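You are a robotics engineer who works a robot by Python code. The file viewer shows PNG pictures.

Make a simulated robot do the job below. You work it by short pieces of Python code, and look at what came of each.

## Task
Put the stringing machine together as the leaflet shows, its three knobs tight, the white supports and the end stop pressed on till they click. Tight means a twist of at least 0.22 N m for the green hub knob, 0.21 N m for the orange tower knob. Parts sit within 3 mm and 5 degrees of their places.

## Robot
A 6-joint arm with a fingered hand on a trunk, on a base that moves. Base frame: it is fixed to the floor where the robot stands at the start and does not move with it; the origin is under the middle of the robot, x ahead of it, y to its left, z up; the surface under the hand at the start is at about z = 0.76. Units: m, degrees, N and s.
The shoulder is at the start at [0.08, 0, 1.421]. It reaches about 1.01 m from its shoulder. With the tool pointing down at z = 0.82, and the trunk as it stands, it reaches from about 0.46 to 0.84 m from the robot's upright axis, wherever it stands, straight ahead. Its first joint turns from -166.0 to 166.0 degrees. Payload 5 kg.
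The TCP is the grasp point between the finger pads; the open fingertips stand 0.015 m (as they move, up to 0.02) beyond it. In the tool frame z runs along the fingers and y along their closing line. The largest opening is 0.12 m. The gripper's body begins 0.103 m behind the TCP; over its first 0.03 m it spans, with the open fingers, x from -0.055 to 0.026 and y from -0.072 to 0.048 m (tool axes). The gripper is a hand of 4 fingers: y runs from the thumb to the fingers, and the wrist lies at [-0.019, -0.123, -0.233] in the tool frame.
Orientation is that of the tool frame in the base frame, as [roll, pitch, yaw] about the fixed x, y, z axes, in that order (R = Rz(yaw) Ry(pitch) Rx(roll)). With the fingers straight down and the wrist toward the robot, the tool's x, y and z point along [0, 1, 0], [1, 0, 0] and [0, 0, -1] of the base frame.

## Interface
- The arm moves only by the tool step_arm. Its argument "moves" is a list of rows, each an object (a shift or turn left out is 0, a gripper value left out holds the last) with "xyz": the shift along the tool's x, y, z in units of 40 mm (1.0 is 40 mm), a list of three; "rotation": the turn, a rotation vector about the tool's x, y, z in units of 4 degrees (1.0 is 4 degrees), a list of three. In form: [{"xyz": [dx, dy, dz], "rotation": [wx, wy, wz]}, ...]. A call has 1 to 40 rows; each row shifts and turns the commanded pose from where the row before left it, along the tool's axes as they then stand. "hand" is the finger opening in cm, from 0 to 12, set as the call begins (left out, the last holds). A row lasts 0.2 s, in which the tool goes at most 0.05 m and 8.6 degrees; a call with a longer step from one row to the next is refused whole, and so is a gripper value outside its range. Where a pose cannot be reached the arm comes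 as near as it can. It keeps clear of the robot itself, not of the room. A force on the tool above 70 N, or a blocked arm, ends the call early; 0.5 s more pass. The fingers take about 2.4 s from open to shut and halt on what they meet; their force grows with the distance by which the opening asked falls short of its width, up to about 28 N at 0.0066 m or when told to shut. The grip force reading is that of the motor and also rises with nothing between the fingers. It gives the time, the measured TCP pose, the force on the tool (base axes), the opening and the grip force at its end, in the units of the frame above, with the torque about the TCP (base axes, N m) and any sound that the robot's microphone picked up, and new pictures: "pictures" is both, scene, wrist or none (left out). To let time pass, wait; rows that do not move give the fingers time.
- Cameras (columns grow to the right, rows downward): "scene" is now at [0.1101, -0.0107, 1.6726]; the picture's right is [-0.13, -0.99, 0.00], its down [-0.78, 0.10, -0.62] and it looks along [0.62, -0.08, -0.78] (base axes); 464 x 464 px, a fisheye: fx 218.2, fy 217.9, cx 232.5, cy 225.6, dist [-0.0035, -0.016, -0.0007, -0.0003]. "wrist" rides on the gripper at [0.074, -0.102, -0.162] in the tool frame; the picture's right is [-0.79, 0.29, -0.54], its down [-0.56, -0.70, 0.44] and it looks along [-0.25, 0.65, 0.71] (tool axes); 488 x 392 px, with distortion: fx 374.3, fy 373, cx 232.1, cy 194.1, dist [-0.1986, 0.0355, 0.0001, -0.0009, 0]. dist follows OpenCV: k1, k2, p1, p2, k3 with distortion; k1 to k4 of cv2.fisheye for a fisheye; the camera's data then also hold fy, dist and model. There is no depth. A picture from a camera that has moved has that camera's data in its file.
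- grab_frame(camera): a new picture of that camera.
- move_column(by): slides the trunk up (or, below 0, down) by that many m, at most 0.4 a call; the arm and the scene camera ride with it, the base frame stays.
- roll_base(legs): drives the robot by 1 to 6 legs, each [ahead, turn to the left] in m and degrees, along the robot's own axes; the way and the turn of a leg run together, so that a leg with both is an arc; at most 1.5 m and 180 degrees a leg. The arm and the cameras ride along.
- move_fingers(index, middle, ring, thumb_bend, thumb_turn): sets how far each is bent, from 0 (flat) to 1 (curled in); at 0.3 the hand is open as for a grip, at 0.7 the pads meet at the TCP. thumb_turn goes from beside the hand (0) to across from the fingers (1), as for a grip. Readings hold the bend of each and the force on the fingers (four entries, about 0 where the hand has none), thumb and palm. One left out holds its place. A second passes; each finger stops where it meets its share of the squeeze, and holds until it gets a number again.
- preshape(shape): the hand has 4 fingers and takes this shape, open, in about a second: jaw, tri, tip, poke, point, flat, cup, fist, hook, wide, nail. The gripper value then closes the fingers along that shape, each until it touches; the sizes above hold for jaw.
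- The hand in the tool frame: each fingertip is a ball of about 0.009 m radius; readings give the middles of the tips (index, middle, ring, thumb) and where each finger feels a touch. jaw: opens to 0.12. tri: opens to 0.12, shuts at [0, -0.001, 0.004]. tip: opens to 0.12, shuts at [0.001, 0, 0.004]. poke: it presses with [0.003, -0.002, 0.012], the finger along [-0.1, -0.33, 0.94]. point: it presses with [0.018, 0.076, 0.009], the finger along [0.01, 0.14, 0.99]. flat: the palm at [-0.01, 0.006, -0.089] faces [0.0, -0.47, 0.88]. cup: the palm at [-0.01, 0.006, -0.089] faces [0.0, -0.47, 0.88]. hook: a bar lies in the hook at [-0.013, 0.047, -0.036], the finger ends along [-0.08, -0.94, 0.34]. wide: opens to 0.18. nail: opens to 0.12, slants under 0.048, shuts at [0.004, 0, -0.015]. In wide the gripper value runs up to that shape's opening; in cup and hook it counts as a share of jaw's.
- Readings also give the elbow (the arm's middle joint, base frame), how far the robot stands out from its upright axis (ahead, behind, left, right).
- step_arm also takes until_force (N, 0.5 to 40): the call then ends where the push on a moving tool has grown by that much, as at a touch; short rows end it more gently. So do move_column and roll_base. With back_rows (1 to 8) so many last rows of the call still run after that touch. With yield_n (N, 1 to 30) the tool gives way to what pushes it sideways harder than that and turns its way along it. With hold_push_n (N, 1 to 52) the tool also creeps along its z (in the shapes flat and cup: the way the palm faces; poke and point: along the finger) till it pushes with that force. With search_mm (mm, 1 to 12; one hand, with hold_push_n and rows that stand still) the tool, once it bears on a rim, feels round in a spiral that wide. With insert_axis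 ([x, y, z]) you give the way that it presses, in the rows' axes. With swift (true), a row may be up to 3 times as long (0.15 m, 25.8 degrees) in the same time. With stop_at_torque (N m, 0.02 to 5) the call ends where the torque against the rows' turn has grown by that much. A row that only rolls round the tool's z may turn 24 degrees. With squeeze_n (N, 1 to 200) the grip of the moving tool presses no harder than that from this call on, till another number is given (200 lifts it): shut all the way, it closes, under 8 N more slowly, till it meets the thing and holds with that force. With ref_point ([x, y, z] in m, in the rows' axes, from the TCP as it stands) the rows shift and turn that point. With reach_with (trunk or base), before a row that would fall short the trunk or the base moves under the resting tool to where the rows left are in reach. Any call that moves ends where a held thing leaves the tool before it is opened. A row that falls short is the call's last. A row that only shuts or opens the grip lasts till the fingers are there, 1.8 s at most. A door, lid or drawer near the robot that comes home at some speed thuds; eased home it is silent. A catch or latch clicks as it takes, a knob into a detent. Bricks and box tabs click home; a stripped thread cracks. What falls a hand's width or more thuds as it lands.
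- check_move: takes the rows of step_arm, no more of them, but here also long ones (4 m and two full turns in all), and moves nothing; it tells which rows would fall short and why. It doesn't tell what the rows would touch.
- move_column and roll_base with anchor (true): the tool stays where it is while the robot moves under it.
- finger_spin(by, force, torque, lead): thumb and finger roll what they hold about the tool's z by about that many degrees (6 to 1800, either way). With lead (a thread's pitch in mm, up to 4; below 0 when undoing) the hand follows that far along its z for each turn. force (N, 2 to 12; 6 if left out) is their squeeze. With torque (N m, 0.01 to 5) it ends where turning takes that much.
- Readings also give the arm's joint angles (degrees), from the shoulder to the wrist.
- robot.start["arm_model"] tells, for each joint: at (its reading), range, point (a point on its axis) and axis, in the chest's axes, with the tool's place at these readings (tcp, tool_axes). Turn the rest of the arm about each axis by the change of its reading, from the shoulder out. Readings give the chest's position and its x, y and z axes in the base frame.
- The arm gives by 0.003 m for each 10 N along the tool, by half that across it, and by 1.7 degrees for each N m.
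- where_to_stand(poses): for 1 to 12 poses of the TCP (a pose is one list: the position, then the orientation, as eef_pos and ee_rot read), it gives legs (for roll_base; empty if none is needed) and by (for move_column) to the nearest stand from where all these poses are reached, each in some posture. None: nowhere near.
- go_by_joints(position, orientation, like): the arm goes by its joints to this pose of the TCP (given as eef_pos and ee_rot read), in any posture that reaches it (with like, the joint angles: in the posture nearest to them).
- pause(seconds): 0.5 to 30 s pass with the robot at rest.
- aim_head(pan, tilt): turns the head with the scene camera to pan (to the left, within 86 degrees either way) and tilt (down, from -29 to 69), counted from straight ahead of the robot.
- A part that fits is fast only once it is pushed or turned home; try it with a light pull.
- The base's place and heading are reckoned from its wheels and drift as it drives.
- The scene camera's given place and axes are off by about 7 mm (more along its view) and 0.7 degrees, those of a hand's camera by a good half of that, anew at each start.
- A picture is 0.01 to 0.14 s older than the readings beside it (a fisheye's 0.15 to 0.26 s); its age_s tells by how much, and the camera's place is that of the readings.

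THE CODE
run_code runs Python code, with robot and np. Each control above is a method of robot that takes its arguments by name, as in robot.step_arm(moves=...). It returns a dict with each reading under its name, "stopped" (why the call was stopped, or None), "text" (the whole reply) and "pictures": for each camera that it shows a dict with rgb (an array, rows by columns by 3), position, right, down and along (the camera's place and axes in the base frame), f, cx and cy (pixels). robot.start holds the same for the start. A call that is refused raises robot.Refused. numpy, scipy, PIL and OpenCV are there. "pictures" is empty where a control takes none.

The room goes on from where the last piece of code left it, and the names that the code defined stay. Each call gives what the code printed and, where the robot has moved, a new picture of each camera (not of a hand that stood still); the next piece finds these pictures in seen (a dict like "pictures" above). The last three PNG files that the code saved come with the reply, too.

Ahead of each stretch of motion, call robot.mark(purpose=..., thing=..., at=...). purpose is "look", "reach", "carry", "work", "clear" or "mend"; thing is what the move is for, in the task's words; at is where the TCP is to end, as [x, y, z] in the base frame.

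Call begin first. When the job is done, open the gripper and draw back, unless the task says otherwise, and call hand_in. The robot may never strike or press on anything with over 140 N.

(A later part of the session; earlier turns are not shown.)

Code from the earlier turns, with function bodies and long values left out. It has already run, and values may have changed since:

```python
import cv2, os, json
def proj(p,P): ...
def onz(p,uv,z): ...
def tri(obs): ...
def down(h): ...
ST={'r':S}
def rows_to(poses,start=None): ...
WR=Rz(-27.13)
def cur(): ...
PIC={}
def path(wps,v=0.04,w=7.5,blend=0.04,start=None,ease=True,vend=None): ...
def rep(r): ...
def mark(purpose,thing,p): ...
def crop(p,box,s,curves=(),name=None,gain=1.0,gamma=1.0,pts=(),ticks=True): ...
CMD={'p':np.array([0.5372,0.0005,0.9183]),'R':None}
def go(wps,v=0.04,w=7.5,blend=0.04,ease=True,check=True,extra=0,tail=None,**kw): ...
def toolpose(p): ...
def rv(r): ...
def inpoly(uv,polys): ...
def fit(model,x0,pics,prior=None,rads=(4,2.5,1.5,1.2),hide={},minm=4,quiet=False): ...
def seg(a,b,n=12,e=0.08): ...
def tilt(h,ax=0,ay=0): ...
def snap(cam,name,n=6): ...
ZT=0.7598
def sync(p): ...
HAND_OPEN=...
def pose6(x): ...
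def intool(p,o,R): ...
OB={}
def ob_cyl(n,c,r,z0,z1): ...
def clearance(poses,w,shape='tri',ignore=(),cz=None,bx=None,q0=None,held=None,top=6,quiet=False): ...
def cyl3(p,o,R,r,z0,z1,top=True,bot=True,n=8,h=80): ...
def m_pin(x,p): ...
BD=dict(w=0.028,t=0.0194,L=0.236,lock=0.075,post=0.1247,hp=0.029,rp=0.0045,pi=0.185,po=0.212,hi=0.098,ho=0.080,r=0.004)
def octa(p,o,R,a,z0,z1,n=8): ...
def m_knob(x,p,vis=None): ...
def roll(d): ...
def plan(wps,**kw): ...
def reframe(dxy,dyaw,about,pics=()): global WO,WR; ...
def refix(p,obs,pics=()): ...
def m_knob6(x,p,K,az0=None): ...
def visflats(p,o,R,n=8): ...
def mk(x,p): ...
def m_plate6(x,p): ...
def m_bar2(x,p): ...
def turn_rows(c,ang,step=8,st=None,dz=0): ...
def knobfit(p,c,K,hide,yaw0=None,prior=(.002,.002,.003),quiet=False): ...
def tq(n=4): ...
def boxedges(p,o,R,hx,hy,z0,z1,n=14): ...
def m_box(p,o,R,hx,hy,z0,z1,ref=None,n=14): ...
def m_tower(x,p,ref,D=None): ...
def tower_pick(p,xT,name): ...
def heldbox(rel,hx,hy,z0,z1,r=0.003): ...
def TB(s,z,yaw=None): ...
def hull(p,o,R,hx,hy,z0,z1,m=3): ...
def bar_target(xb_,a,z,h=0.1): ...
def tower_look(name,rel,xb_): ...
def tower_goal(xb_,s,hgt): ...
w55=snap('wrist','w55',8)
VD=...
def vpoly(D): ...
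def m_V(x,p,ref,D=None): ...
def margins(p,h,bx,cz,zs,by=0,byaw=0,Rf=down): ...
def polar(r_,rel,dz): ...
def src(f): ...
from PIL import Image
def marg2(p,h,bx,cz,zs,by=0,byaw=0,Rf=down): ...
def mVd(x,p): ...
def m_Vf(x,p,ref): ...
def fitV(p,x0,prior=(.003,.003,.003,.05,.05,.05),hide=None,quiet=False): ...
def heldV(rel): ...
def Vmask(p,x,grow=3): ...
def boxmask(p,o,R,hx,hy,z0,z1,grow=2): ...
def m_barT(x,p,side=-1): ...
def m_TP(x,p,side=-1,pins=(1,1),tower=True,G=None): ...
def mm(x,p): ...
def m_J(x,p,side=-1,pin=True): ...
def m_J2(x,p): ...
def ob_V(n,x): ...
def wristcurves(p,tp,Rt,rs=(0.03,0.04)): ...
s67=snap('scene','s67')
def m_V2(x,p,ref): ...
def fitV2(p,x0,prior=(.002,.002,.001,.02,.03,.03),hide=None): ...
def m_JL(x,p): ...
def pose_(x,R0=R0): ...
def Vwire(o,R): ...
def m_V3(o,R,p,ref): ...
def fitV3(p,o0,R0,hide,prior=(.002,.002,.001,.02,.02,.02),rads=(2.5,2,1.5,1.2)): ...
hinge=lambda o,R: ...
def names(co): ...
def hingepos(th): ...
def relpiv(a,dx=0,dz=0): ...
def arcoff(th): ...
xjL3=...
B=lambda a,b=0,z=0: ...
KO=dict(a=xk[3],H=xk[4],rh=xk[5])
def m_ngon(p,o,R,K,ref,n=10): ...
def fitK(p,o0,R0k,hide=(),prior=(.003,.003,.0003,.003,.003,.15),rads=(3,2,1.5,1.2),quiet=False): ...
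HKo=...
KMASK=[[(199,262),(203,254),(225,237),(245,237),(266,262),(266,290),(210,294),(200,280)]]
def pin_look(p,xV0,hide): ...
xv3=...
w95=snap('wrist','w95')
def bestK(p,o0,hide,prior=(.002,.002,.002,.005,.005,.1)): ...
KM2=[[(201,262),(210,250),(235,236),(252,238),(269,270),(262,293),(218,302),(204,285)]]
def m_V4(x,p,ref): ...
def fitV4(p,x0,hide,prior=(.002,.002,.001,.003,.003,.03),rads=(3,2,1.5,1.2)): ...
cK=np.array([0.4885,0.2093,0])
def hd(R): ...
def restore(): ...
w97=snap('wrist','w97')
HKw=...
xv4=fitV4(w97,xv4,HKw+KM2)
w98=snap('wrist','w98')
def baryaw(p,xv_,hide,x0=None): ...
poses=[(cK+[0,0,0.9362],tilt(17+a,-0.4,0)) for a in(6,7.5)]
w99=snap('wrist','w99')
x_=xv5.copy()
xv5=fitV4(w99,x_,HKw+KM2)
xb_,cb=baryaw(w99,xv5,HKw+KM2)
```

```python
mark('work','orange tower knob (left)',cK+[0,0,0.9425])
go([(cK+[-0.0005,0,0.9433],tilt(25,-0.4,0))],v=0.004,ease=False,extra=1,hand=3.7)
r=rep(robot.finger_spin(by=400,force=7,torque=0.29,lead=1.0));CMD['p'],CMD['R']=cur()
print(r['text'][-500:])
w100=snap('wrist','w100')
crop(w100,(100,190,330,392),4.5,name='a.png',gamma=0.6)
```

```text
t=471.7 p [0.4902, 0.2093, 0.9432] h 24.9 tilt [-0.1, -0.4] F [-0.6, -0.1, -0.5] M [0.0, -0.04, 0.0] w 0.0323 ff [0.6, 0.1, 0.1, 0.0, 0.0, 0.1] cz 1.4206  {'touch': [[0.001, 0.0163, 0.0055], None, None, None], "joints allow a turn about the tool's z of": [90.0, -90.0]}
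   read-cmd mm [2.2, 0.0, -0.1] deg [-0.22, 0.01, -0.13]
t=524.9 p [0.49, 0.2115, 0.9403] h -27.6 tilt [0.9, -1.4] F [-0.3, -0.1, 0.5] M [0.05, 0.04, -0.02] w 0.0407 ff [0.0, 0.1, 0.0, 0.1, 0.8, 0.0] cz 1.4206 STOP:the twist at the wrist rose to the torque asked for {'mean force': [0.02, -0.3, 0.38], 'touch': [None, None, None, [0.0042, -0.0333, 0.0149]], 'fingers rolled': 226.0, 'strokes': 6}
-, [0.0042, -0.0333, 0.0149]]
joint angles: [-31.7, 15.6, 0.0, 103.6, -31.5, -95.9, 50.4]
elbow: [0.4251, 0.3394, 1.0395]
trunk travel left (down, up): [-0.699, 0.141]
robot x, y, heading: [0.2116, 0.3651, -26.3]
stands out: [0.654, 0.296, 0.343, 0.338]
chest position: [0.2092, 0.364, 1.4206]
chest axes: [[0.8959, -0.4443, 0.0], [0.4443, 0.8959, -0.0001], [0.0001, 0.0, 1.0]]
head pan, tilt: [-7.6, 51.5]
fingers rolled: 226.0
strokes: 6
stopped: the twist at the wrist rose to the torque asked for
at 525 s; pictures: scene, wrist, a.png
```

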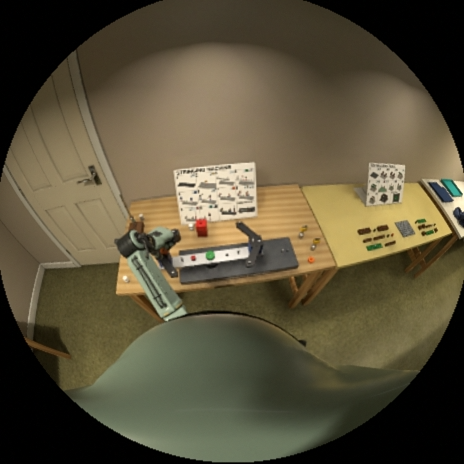

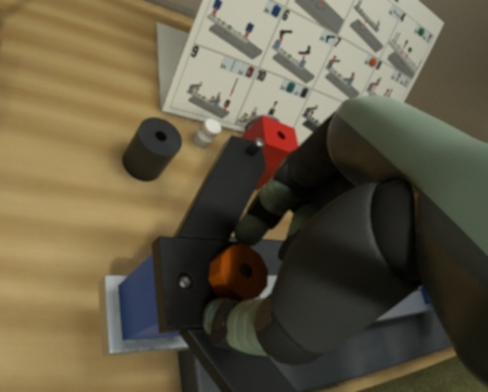

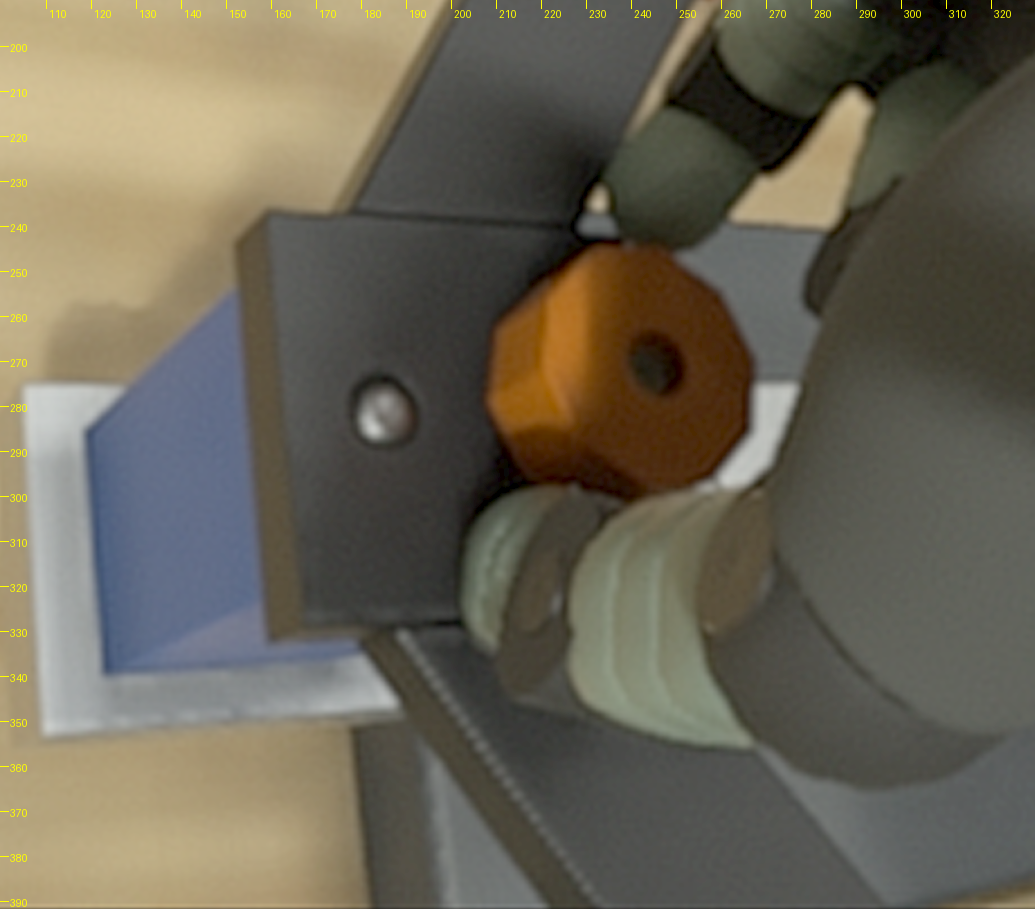

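```python
restore()
HKw2=[[(198,392),(200,315),(212,297),(246,297),(272,290),(282,255),(262,248),(248,246),(233,240),(232,215),(250,185),(275,155),(335,100),(488,100),(488,392)]]
KM3=[[(205,268),(212,252),(235,240),(255,243),(270,272),(262,298),(218,302),(205,285)]]
for a in(-90,-87.5):
    x_=xv5.copy();x_[5]=np.radians(a);x_[0]=0.489;x_[3:5]=0;xv6=fitV4(w100,x_,HKw2+KM3,rads=(4,3,2,1.2))
xb_,cb=baryaw(w100,xv6,HKw2+KM3)
o,R=pose6(xv6);ok_,Rk=bestK(w100,o+R@[0.0136,0,VD['T']+0.001],HKw2,prior=(.0005,.0005,.002,.003,.003,.1))
print(intool(w100,ok_,Rk)[0].round(4))
crop(w100,(100,120,330,392),3.6,m_V4(xv6,w100,pose6(xv6))+cb+m_ngon(w100,ok_,Rk,KO,(ok_,Rk)),name='a.png',gamma=0.6)
```

```text
V [0.4878 0.2238 0.9121] [  0.3    0.22 -87.82] inner hole [0.4884 0.2102 0.9228]
V [0.4878 0.2239 0.9122] [  0.31   0.23 -87.81] inner hole [0.4884 0.2102 0.9229]
bar [0.4984 0.024  0.821 ] [-0.29 -0.07  3.03] pin [0.4886 0.209  0.9201]
knob [0.4883 0.2098 0.9245] flats 5.8 score 46
[-0.0029 -0.0013  0.0153]
at 525 s; pictures: a.png
```

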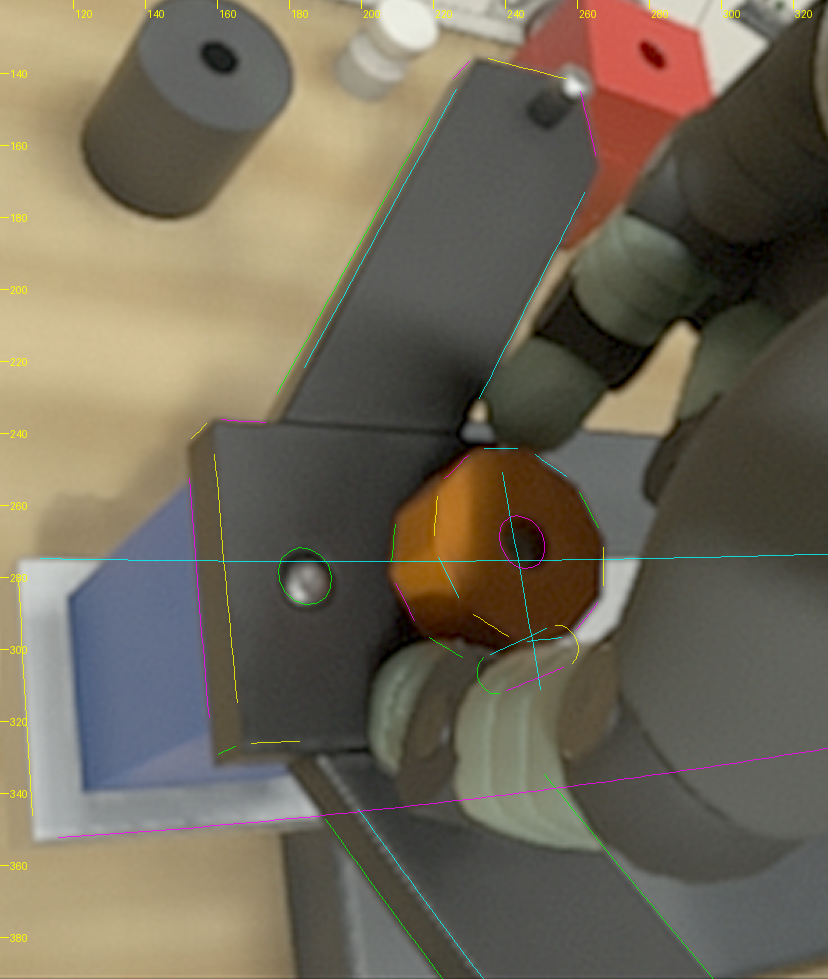

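```python
sync(w100)
tp,Rt=toolpose(w100)
cK=np.r_[ok_[:2],0]+(CMD['p']-tp)*[1,1,0]
go([(cK+[0,0,0.9428],tilt(-29.5,-0.3,0))],ease=False,extra=5,hand=0,squeeze_n=26)
M0=WR.T@ST['r']['wrist_torque']
w101=snap('wrist','w101')
poses=turn_rows(CMD['p'],-12,step=1.0)
r=rep(robot.step_arm(moves=rows_to(poses,(CMD['p'],CMD['R'])),stop_at_torque=0.21));CMD['p'],CMD['R']=cur()
w102=snap('wrist','w102')
for p_ in(w101,w102): bestK(p_,ok_,HKo,prior=(.001,.001,.001,.003,.003,.1))
crop(w101,(150,210,280,340),6,name='a.png',gamma=0.55);crop(w102,(150,210,280,340),6,name='b.png',gamma=0.55)
```

```text
t=530.8 p [0.4883, 0.2086, 0.9425] h -29.4 tilt [-0.5, -0.5] F [-1.3, -4.3, 1.2] M [-0.05, -0.08, -0.13] w 0.0254 ff [21.9, 0.0, 0.1, 0.0, 22.1, 0.0] cz 1.4206  {'mean force': [-0.6, -1.64, 0.3], 'touch': [[0.0051, 0.0165, 0.0048], None, None, [0.0034, -0.0149, 0.0028]], "joints allow a turn about the tool's z of": [30.0, -140.0]}
   read-cmd mm [0.0, -1.3, -0.3] deg [-0.37, -0.25, 0.07]
t=532.6 p [0.4915, 0.2123, 0.9431] h -33.6 tilt [0.1, -0.4] F [4.5, 0.3, 0.7] M [0.0, -0.03, 0.23] w 0.0243 ff [24.1, 0.0, 0.0, 0.0, 18.4, 0.1] cz 1.4193 STOP:stopped in row 7: the torque grew by the amount asked; the commanded pose is now the measured one {'touch': [[0.0, 0.0148, 0.0035], None, None, [0.0048, -0.0141, 0.0027]], "joints allow a turn about the tool's z of": [30.0, -150.0], 'stopped in row 7': 'the torque grew by the amount asked; the commanded pose is now the measured one'}
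knob [0.4893 0.2107 0.9247] flats 5.6 score 39
knob [0.4894 0.2108 0.9261] flats 1.3 score 25
at 533 s; pictures: scene, wrist, a.png, b.png
```

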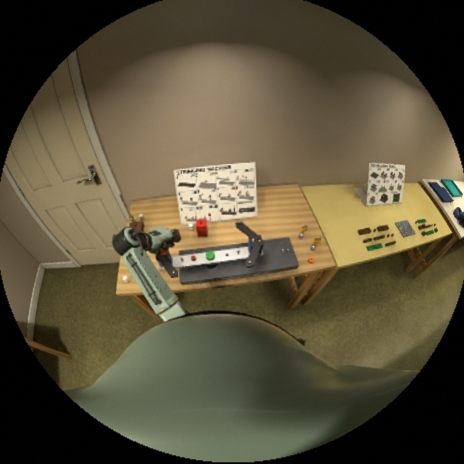

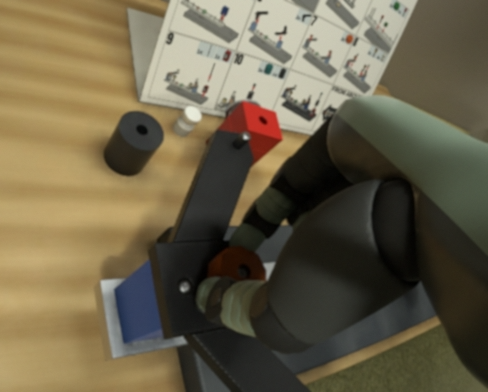

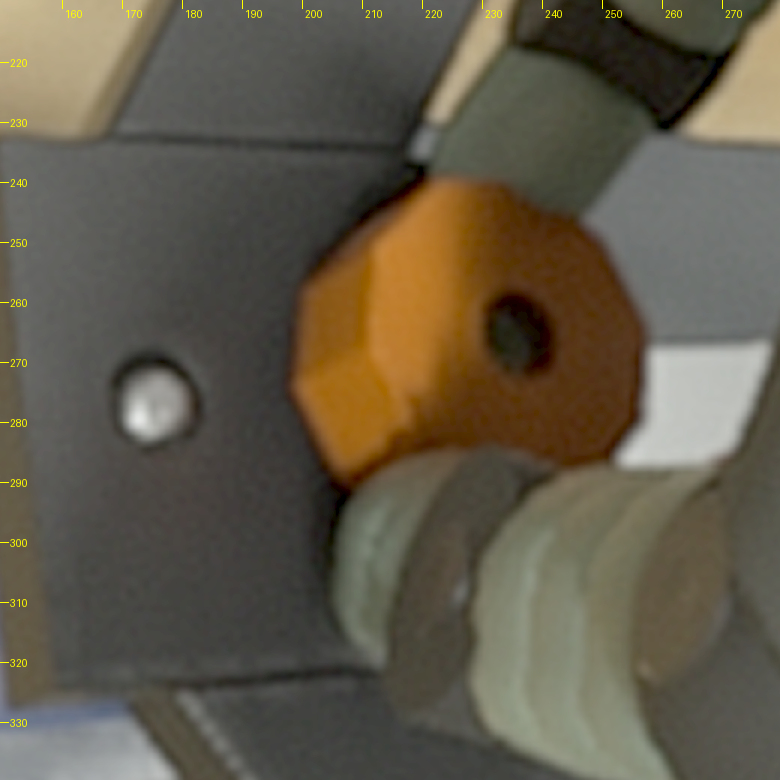

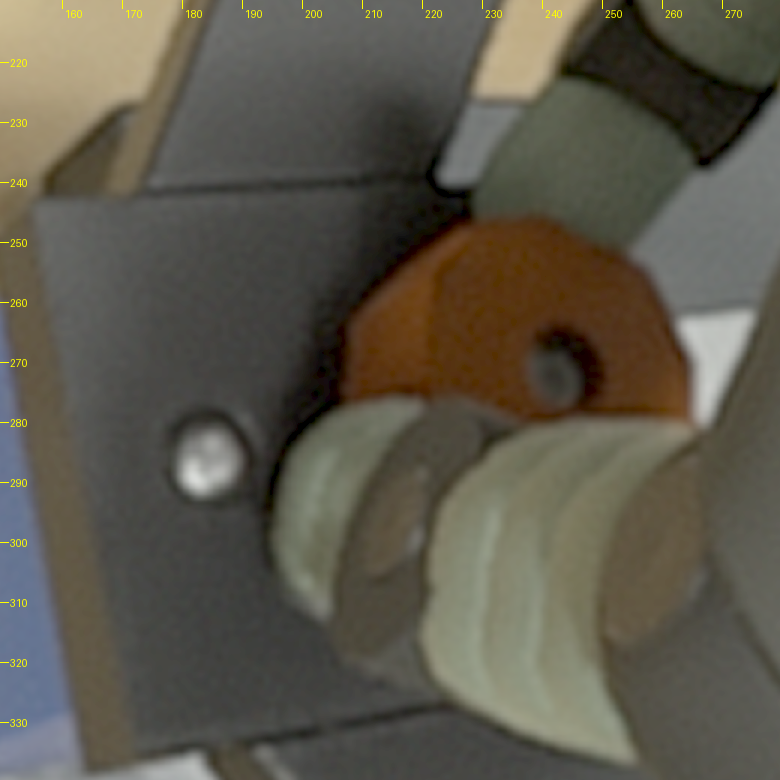

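```python
poses=turn_rows(np.array([0.4893,0.2107,0]),-1.5,step=0.5)
r=rep(robot.step_arm(moves=rows_to(poses,(CMD['p'],CMD['R']))+[{'xyz':[0,0,0]}]*2));CMD['p'],CMD['R']=poses[-1]
print(r['text'][:400])
w103=snap('wrist','w103')
HKt=[[(192,392),(193,290),(207,273),(240,276),(268,277),(274,255),(262,252),(250,252),(226,246),(228,215),(250,195),(275,155),(335,100),(488,100),(488,392)]]
for p_ in(w102,w103): bestK(p_,ok_,HKt,prior=(.001,.001,.001,.003,.003,.1))
crop(w103,(150,210,280,340),6,name='a.png',gamma=0.55)
```

```text
t=533.7 p [0.4919, 0.2114, 0.9419] h -35.0 tilt [0.2, -0.8] F [4.1, 3.9, -0.5] M [0.02, -0.07, 0.14] w 0.0242 ff [23.5, 0.0, 0.0, 0.0, 21.2, 0.0] cz 1.4193  {'mean force': [5.05, 0.93, 0.37], 'touch': [[-0.0011, 0.0157, 0.0037], None, None, [0.0031, -0.0144, 0.0038]], "joints allow a turn about the tool's z of": [30.0, -150.0]}
t: 533.7
eef_pos: [0.8362, 0.2828, 0.9419]
ee_rot: [179.5, -0.6, 27.9]
wrist_force: [5.4, 1.6, -0.5]
mean force: [5.05, 0.93, 0.37]
wrist_torque: [-0.01, -0.07, 0.14]
width: 0.0242
finger_force: 26.6
shape: tip
bend: [0.62, 1.0, 1.0, 0.62, 0.99]
finger forces: [23.5, 0.0, 0.0, 0.0, 21.2, 0.0]
fingertips: [[0.0012, 0.0196, 0.0041], [-0.0113, -0.0023, -0.0687], [-0.034, -0.0047, -0.0779], [0.0046, -
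knob [0.4898 0.2102 0.9256] flats 12.2 score 17
knob [0.4895 0.2099 0.925 ] flats 7.0 score 18
at 534 s; pictures: scene, wrist, a.png
```

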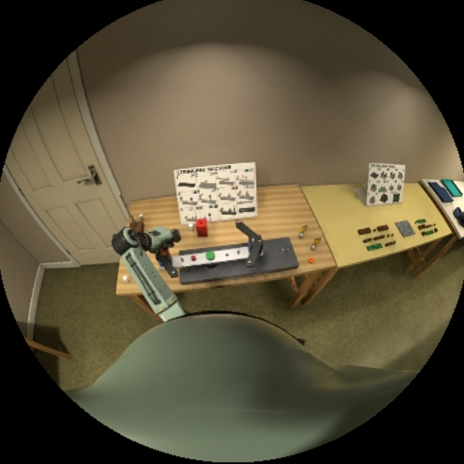

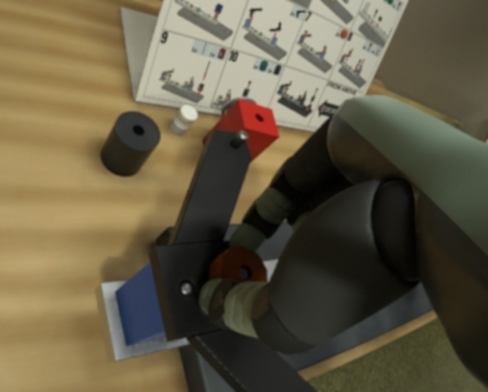

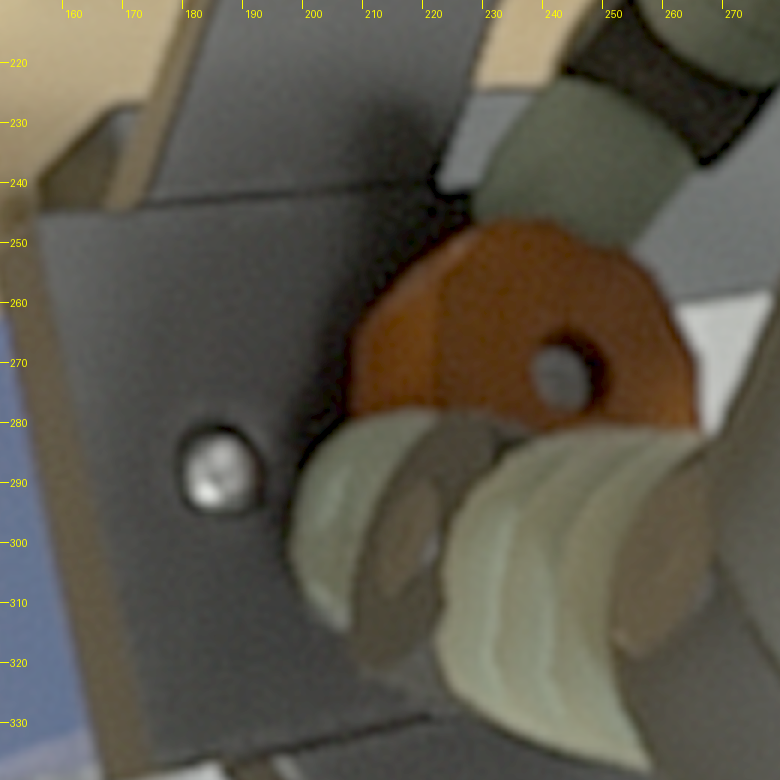

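```python
poses=turn_rows(np.array([0.4893,0.2107,0]),-16,step=1.0,st=(CMD['p']+[-0.0012,-0.0003,0],CMD['R']))
r=rep(robot.step_arm(moves=rows_to(poses,(CMD['p'],CMD['R'])),stop_at_torque=0.14))
if r.get('stopped'): CMD['p'],CMD['R']=cur()
else: CMD['p'],CMD['R']=poses[-1]
print(ST['r']['fingertips'])
w104=snap('wrist','w104')
def rect(p,c,z,half=0.032,n=640,gamma=0.5):
    g=np.linspace(half,-half,n);XX,YY=np.meshgrid(g,g,indexing='ij');P_=np.c_[c[0]+XX.ravel(),c[1]+YY.ravel(),np.full(n*n,z)]
    uv=proj(p,P_).astype(np.float32);im=cv2.remap(np.clip(p['rgb'],0,255).astype(np.float32),uv[:,0].reshape(n,n),uv[:,1].reshape(n,n),cv2.INTER_CUBIC)
    return (np.clip(im/255,0,1)**gamma*255).astype(np.uint8)
Image.fromarray(np.vstack([np.hstack([rect(p_,(0.489,0.2103),0.9422,0.024,480) for p_ in ps]) for ps in((w100,w101,w102),(w103,w104,w99))])).save('a.png')
```

```text
t=535.3 p [0.498, 0.221, 0.9441] h -38.9 tilt [1.0, -1.0] F [9.8, 4.1, 0.2] M [-0.0, -0.06, 0.0] w 0.0119 ff [0.0, 0.0, 0.0, 0.1, 0.0, 0.0] cz 1.4209 STOP:stopped in row 6: the torque grew by the amount asked; the commanded pose is now the measured one {"joints allow a turn about the tool's z of": [20.0, -160.0], 'stopped in row 6': 'the torque grew by the amount asked; the commanded pose is now the measured one'}
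[[0.0039, 0.0078, 0.0026], [-0.0113, -0.0023, -0.0687], [-0.034, -0.0047, -0.0779], [0.0074, 0.0019, -0.0029]]
at 535 s; pictures: scene, wrist, a.png
```

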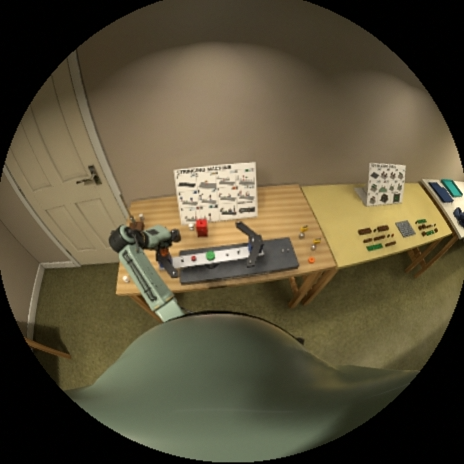

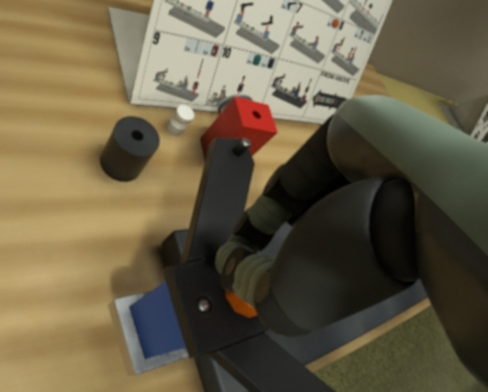

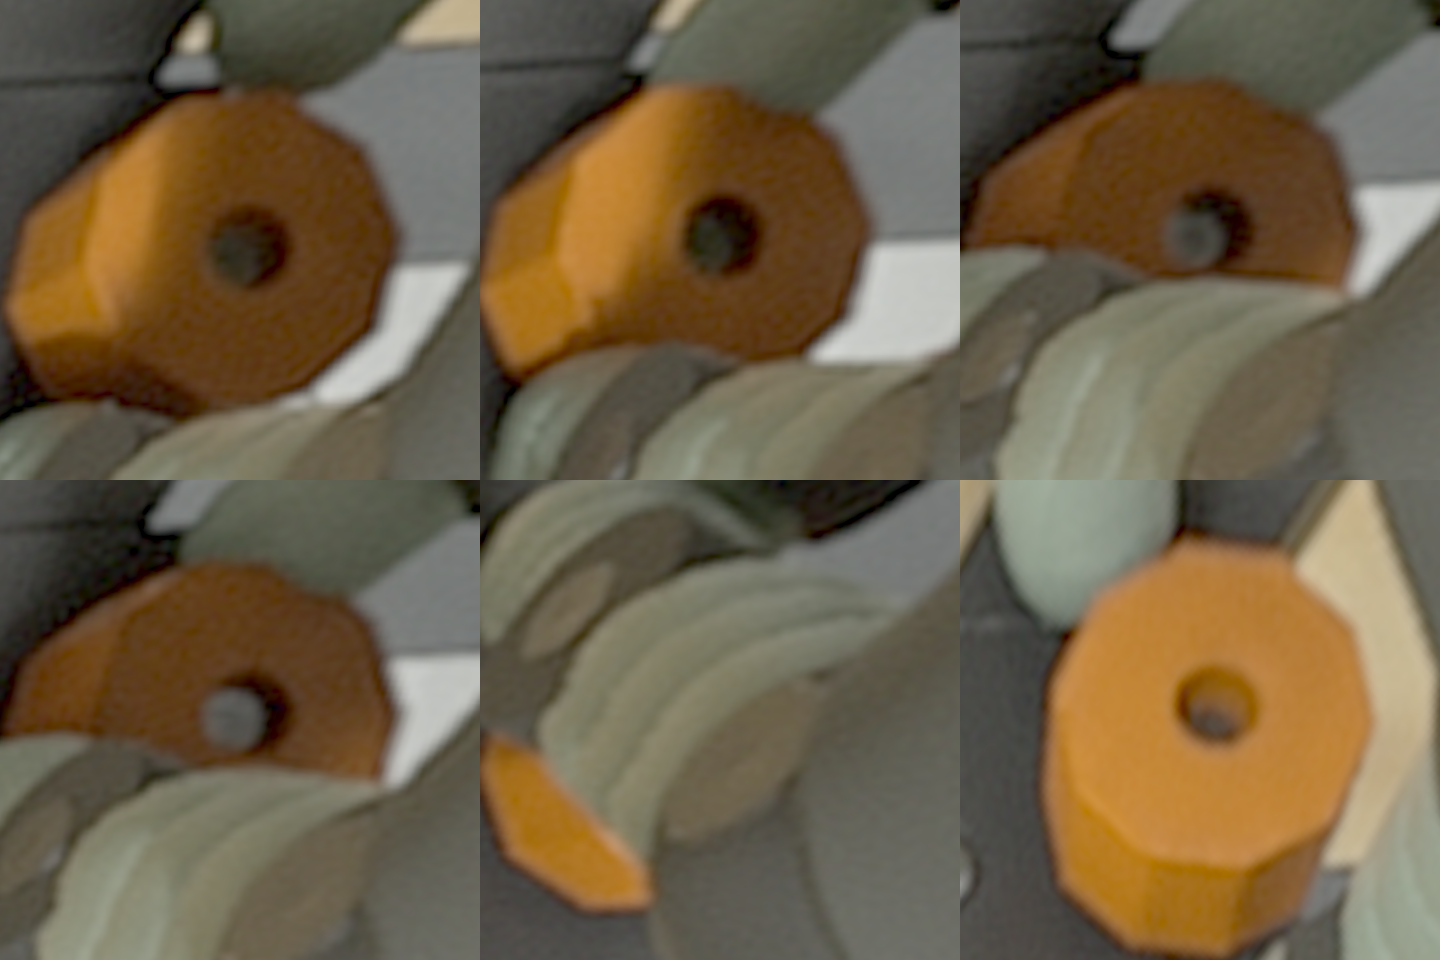

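```python
r=rep(robot.pause(seconds=0.5));print(ST['r']['fingertips'],r.get('touch'))
w105=snap('wrist','w105')
CMD['p'],CMD['R']=cur()
crop(w105,(100,130,330,392),3.8,name='a.png',gamma=0.6)
HKc=[[(212,275),(214,250),(235,225),(250,195),(275,155),(335,100),(488,100),(488,392),(330,392),(270,335),(256,310),(228,292)]]
x_=xv6.copy();xv7=fitV4(w105,x_,HKc+[[(222,292),(258,305),(262,325),(235,322)]],rads=(4,3,2,1.2))
xb_,cb=baryaw(w105,xv7,HKc)
```

```text
t=535.8 p [0.4983, 0.2228, 0.9477] h -38.7 tilt [0.7, -1.3] F [8.9, 6.7, 1.8] M [0.04, -0.06, -0.02] w 0.0062 ff [2.4, 0.0, 0.0, 0.0, 7.5, 0.0] cz 1.4205  {'mean force': [12.17, -0.25, 0.59], 'touch': [[-0.004, 0.0095, 0.0053], None, None, [-0.001, -0.0043, 0.003]]}
[[0.0019, 0.013, 0.0048], [-0.0107, -0.0047, -0.0583], [-0.0333, -0.0092, -0.068], [0.0058, -0.004, 0.0016]] [[-0.004, 0.0095, 0.0053], None, None, [-0.001, -0.0043, 0.003]]
V [0.4855 0.2255 0.9145] [  0.56   0.16 -86.67] inner hole [0.4863 0.2118 0.9251]
bar [0.4995 0.0249 0.8212] [-0.27 -0.09  3.73] pin [0.4873 0.2098 0.9204]
at 536 s; pictures: scene, wrist, a.png
```

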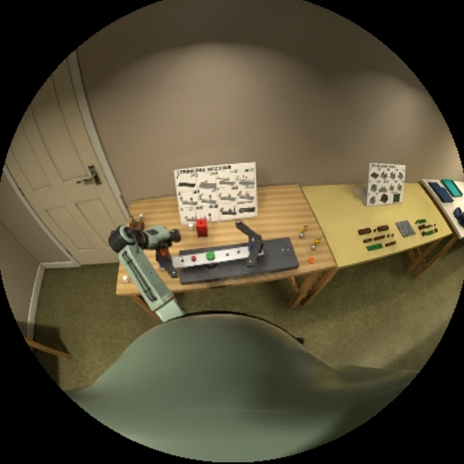

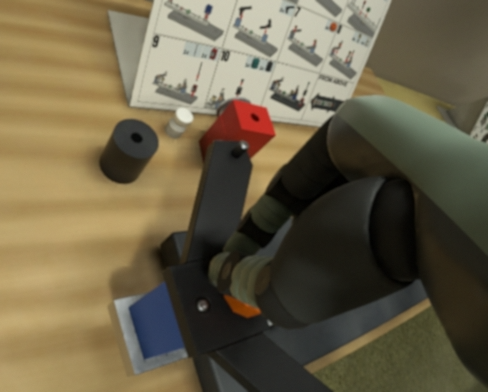

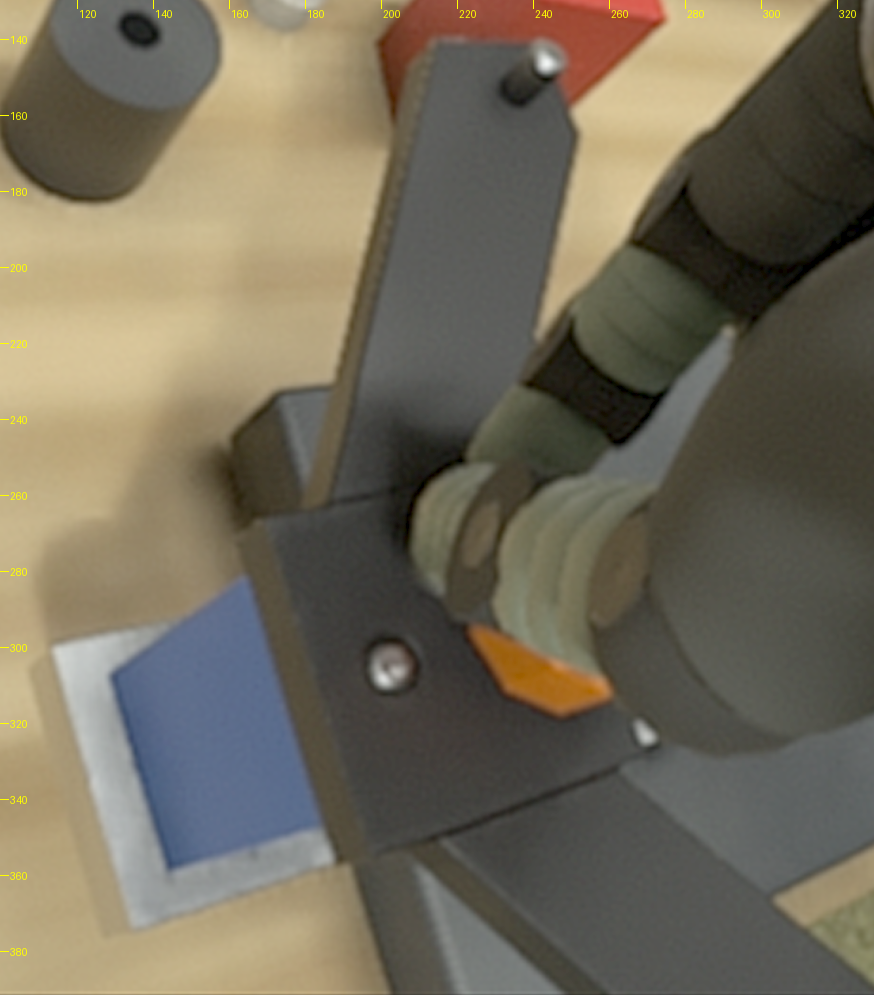

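```python
mark('clear','orange tower knob (left)',np.array([0.492,0.213,0.995]))
p0=CMD['p'].copy()
go([(p0+[0,0,0.006],None),(p0+[-0.001,-0.002,0.02],down(-38)),(np.array([0.493,0.205,0.995]),down(-33))],v=0.008,blend=0.006,hand=4.6)
w106=snap('wrist','w106')
xv7=fitV4(w106,xv7,HKw2+[[(165,290),(180,268),(215,268),(220,310),(185,322)]],rads=(4,3,2,1.2))
xb_,cb=baryaw(w106,xv7,HKw2)
o,R=pose6(xv7);ok_,Rk=bestK(w106,o+R@[0.0136,0,VD['T']+0.001],HKw2,prior=(.0005,.0005,.002,.003,.003,.1))
crop(w106,(90,130,300,392),3.8,m_V4(xv7,w106,pose6(xv7))+m_ngon(w106,ok_,Rk,KO,(ok_,Rk)),name='a.png',gamma=0.6)
```

```text
t=538.1 p [0.4882, 0.2014, 0.9913] h -33.2 tilt [0.2, 0.3] F [0.2, -0.1, 0.2] M [0.0, -0.02, -0.04] w 0.0475 ff [0.1, 0.0, 0.0, 0.1, 0.1, 0.1] cz 1.4216  {"joints allow a turn about the tool's z of": [20.0, -130.0]}
   read-cmd mm [-4.8, -3.6, -3.7] deg [0.16, 0.25, -0.23]
V [0.4848 0.225  0.9142] [ 8.400e-01  8.000e-02 -8.662e+01] inner hole [0.4856 0.2112 0.9247]
bar [0.4986 0.0248 0.8219] [-0.27 -0.05  3.51] pin [0.4871 0.2098 0.9211]
knob [0.4865 0.2107 0.9254] flats 1.6 score 55
at 538 s; pictures: scene, wrist, a.png
```

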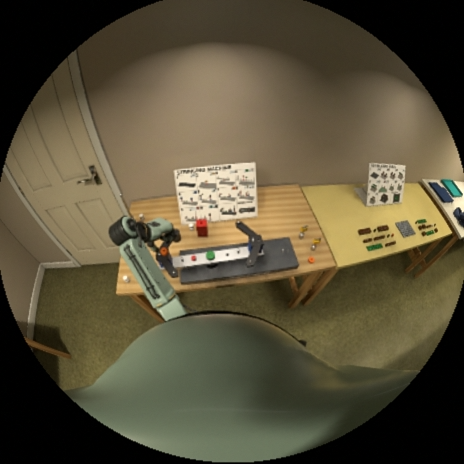

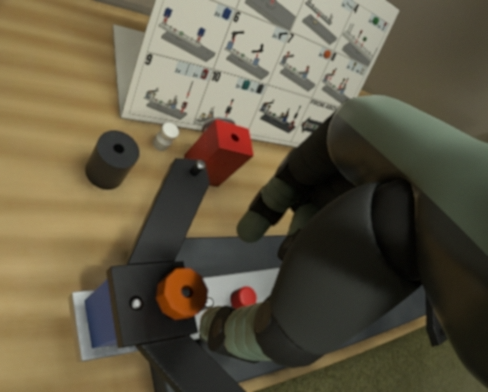

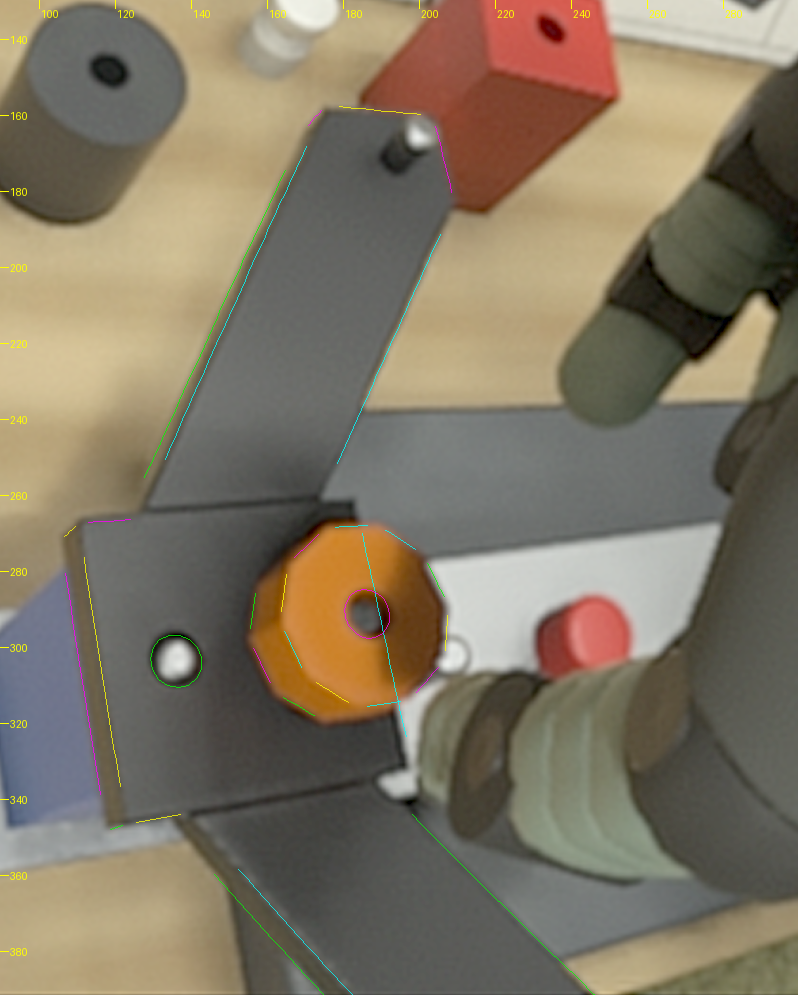

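```python
xVL=xv7*[1,1,1,0,0,1];ob_V('VL',xVL);ob_cyl('knobL',ok_[:2],0.0162,0.925,0.943)
s106=snap('scene','s106',12)
print(OB['clamp1'],OB['clamp2'],OB['orange2'])
vis=[]
for k,p_ in PIC.items():
    if p_['cam']!='wrist':continue
    for nm,P_ in(('c1',[0.61,-0.443,0.82]),('c2',[0.53,-0.485,0.82]),('o2',[0.462,-0.452,0.77])):
        d=np.array(P_)-p_['position']
        if d@p_['along']<0.05 or d@p_['along']/np.linalg.norm(d)<0.75: continue
        u=proj(p_,np.array([P_]))[0]
        if 5<u[0]<483 and 5<u[1]<387 and not inpoly(u[None],[HAND_OPEN])[0]: vis.append((k,nm,u.round(0).tolist(),round(np.linalg.norm(d),2)))
print(vis)
crop(s106,(285,215,335,275),16,name='a.png')
crop(s67,(305,240,360,305),15,name='b.png')
crop(w55,(265,340,365,392),10,name='c.png')
```

```text
('c', array([ 0.61 , -0.443]), 0.025, 0.76, 0.85) ('c', array([ 0.53 , -0.485]), 0.025, 0.76, 0.85) ('c', array([ 0.462, -0.452]), 0.016, 0.76, 0.778)
[('w70', 'c2', [283.0, 12.0], np.float64(0.88)), ('w70', 'o2', [287.0, 53.0], np.float64(0.87)), ('w71', 'c2', [280.0, 12.0], np.float64(0.87)), ('w71', 'o2', [282.0, 54.0], np.float64(0.87)), ('w72', 'c2', [280.0, 12.0], np.float64(0.87)), ('w72', 'o2', [282.0, 54.0], np.float64(0.87)), ('w86', 'c2', [291.0, 12.0], np.float64(0.87)), ('w86', 'o2', [298.0, 53.0], np.float64(0.87)), ('w87', 'o2', [308.0, 41.0], np.float64(0.85)), ('w88', 'o2', [309.0, 40.0], np.float64(0.85))]
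at 538 s; pictures: a.png, b.png, c.png
```

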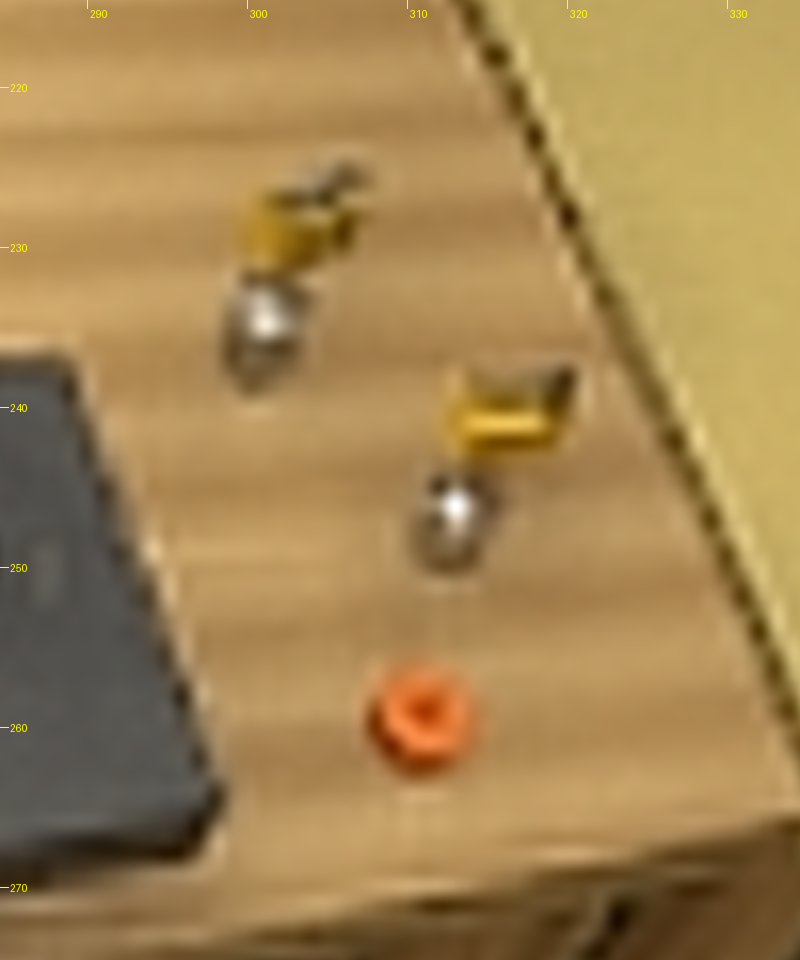

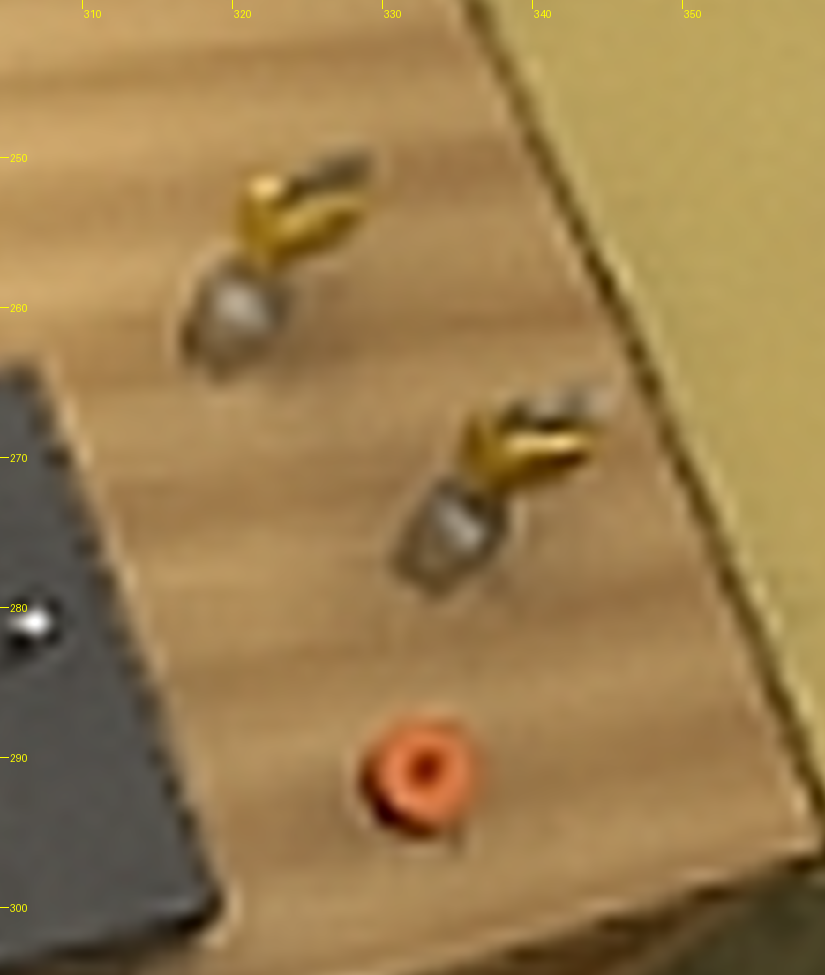

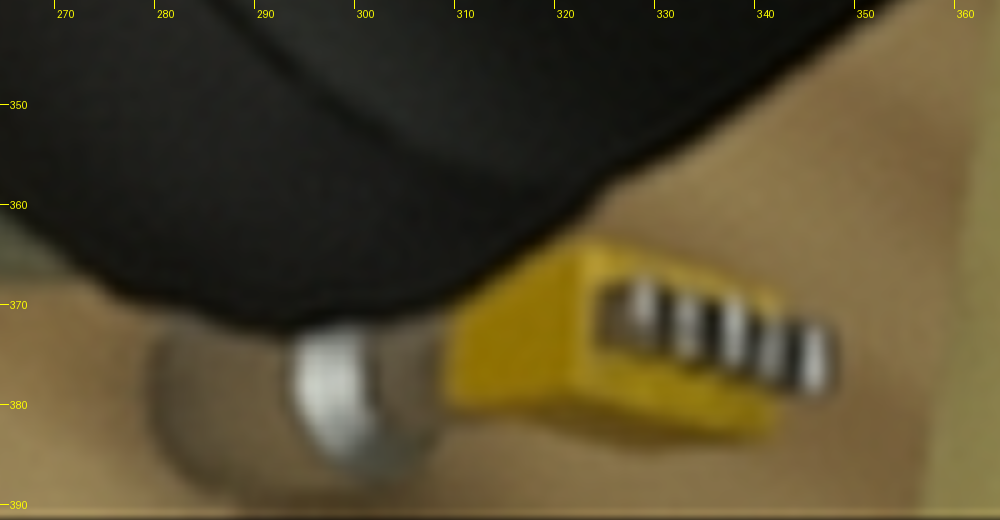

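```python
for nm,a,b,z in(('c1',(300.3,236.6),(319,262),ZT),('c2',(312.7,248),(333.5,276.3),ZT),('o2',(311,259),(333,290.7),0.7775)):
    print(nm,onz(s106,a,z).round(4),onz(s67,b,z).round(4))
print('head c2',tri([(s106,(317,238.5)),(s67,(341,266.5))]),'head c1',tri([(s106,(305,226)),(s67,(326,251.5))]))
print('check O1/white2 via s106',onz(s106,proj(s106,np.array([[0.625,0.389,0.794]]))[0],0.794))
O2=np.r_[(onz(s106,(311,259),0.7775)[:2]+onz(s67,(333,290.7),0.7775)[:2])/2,0]
C1=onz(s106,(300.3,236.6),ZT)*[1,1,0];C2=onz(s106,(312.7,248),ZT)*[1,1,0]
ob_cyl('clamp1',C1,0.022,0.76,0.85);ob_cyl('clamp2',C2,0.022,0.76,0.85);ob_cyl('orange2',O2,0.0162,0.76,0.778)
ob_cyl('bpin1',(0.51,-0.31),0.006,0.8,0.83);ob_cyl('bpin2',(0.51,-0.34),0.006,0.8,0.83)
sync(w106)
h2=-85
wps=[(np.array([0.49,0.10,1.005]),down(-35)),(np.array([0.47,-0.24,1.0]),down(-65)),(O2+[0,0.01,0.93],down(h2+3)),(O2+[0,0,0.835],down(h2))]
poses=path(wps,0.045,7.5,0.05,start=(CMD['p'],CMD['R']))
q,err,best=clearance(poses,0.046,shape='tip');print(len(poses))
for hh in(-70,-85,-100):clearance([(O2+[0,0,z],down(hh)) for z in(0.81,0.777)],0.046,shape='tip',q0=q,ignore=('table','orange2'))
```

```text
c1 [ 0.6129 -0.4505  0.7598] [ 0.6127 -0.4499  0.7598]
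c2 [ 0.5331 -0.497   0.7598] [ 0.5311 -0.4954  0.7598]
o2 [ 0.4618 -0.4576  0.7775] [ 0.4611 -0.4594  0.7775]
head c2 (array([ 0.53170526, -0.49198959,  0.84856182]), [[0.1, -0.1], [-0.1, 0.1]]) head c1 (array([ 0.61222843, -0.45161112,  0.84963273]), [[-0.2, 0.2], [0.2, -0.2]])
check O1/white2 via s106 [0.6249884  0.38892709 0.794     ]
ik err 0.0000 elbow x 0.21 q [37.0, 28.0, 67.0, -28.0, -70.0, 52.0] min margin 8 step 7 | clamp2-finger 33mm@18, knobL-thumb 38mm@0, orange2-thumb 45mm@18, pin_iL-thumb 49mm@0, pin_iR-finger 49mm@7, plate-thumb 53mm@18
19
ik err 0.0000 elbow x 0.24 q [40.0, 26.0, 60.0, -22.0, -55.0, 38.0] min margin 54 step 7 | clamp2-finger 13mm@1, plate-thumb 34mm@1, bpin2-thumb 74mm@1, bpin1-camera 92mm@1, clamp1-finger 98mm@1, VRc-camera 104mm@1
ik err 0.0000 elbow x 0.26 q [37.0, 29.0, 55.0, -31.0, -61.0, 58.0] min margin 48 step 7 | clamp2-finger 22mm@1, plate-thumb 32mm@1, bpin2-thumb 65mm@1, bpin1-thumb 90mm@1, clamp1-finger 106mm@1, VRc-camera 119mm@1
ik err 0.0000 elbow x 0.29 q [35.0, 34.0, 46.0, -36.0, -67.0, 76.0] min margin 42 step 9 | clamp2-finger 31mm@1, plate-thumb 33mm@1, bpin2-thumb 59mm@1, bpin1-thumb 86mm@1, clamp1-camera 99mm@1, VRc-arm 110mm@1
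at 538 s; pictures: none, as the robot has not moved
```

```python
mark('reach','orange tower knob (right)',O2+[0,0,0.777])
go(wps,v=0.045,w=7.5,blend=0.05,hand=4.5)
w107=snap('wrist','w107');s107=snap('scene','s107')
HTip=[[(196,392),(198,318),(210,303),(246,298),(275,290),(286,260),(262,245),(248,244),(233,238),(232,215),(250,185),(275,155),(335,100),(488,100),(488,392)]]
u=proj(w107,(O2+[0,0,0.7775])[None])[0];print(u)
crop(w107,(0,60,330,392),3,name='a.png',gamma=0.8,pts=())
```

```text
t=542.2 p [0.4622, -0.461, 0.8398] h -85.0 tilt [-0.3, -0.0] F [0.3, 0.4, 0.3] M [0.01, -0.03, 0.02] w 0.0463 ff [0.1, 0.1, 0.0, 0.0, 0.0, 0.0] cz 1.4216  {"joints allow a turn about the tool's z of": [50.0, -110.0]}
   read-cmd mm [0.7, -2.5, 4.8] deg [-0.3, -0.03, -0.03]
[186.06297338 297.13255382]
at 542 s; pictures: scene, wrist, a.png
```

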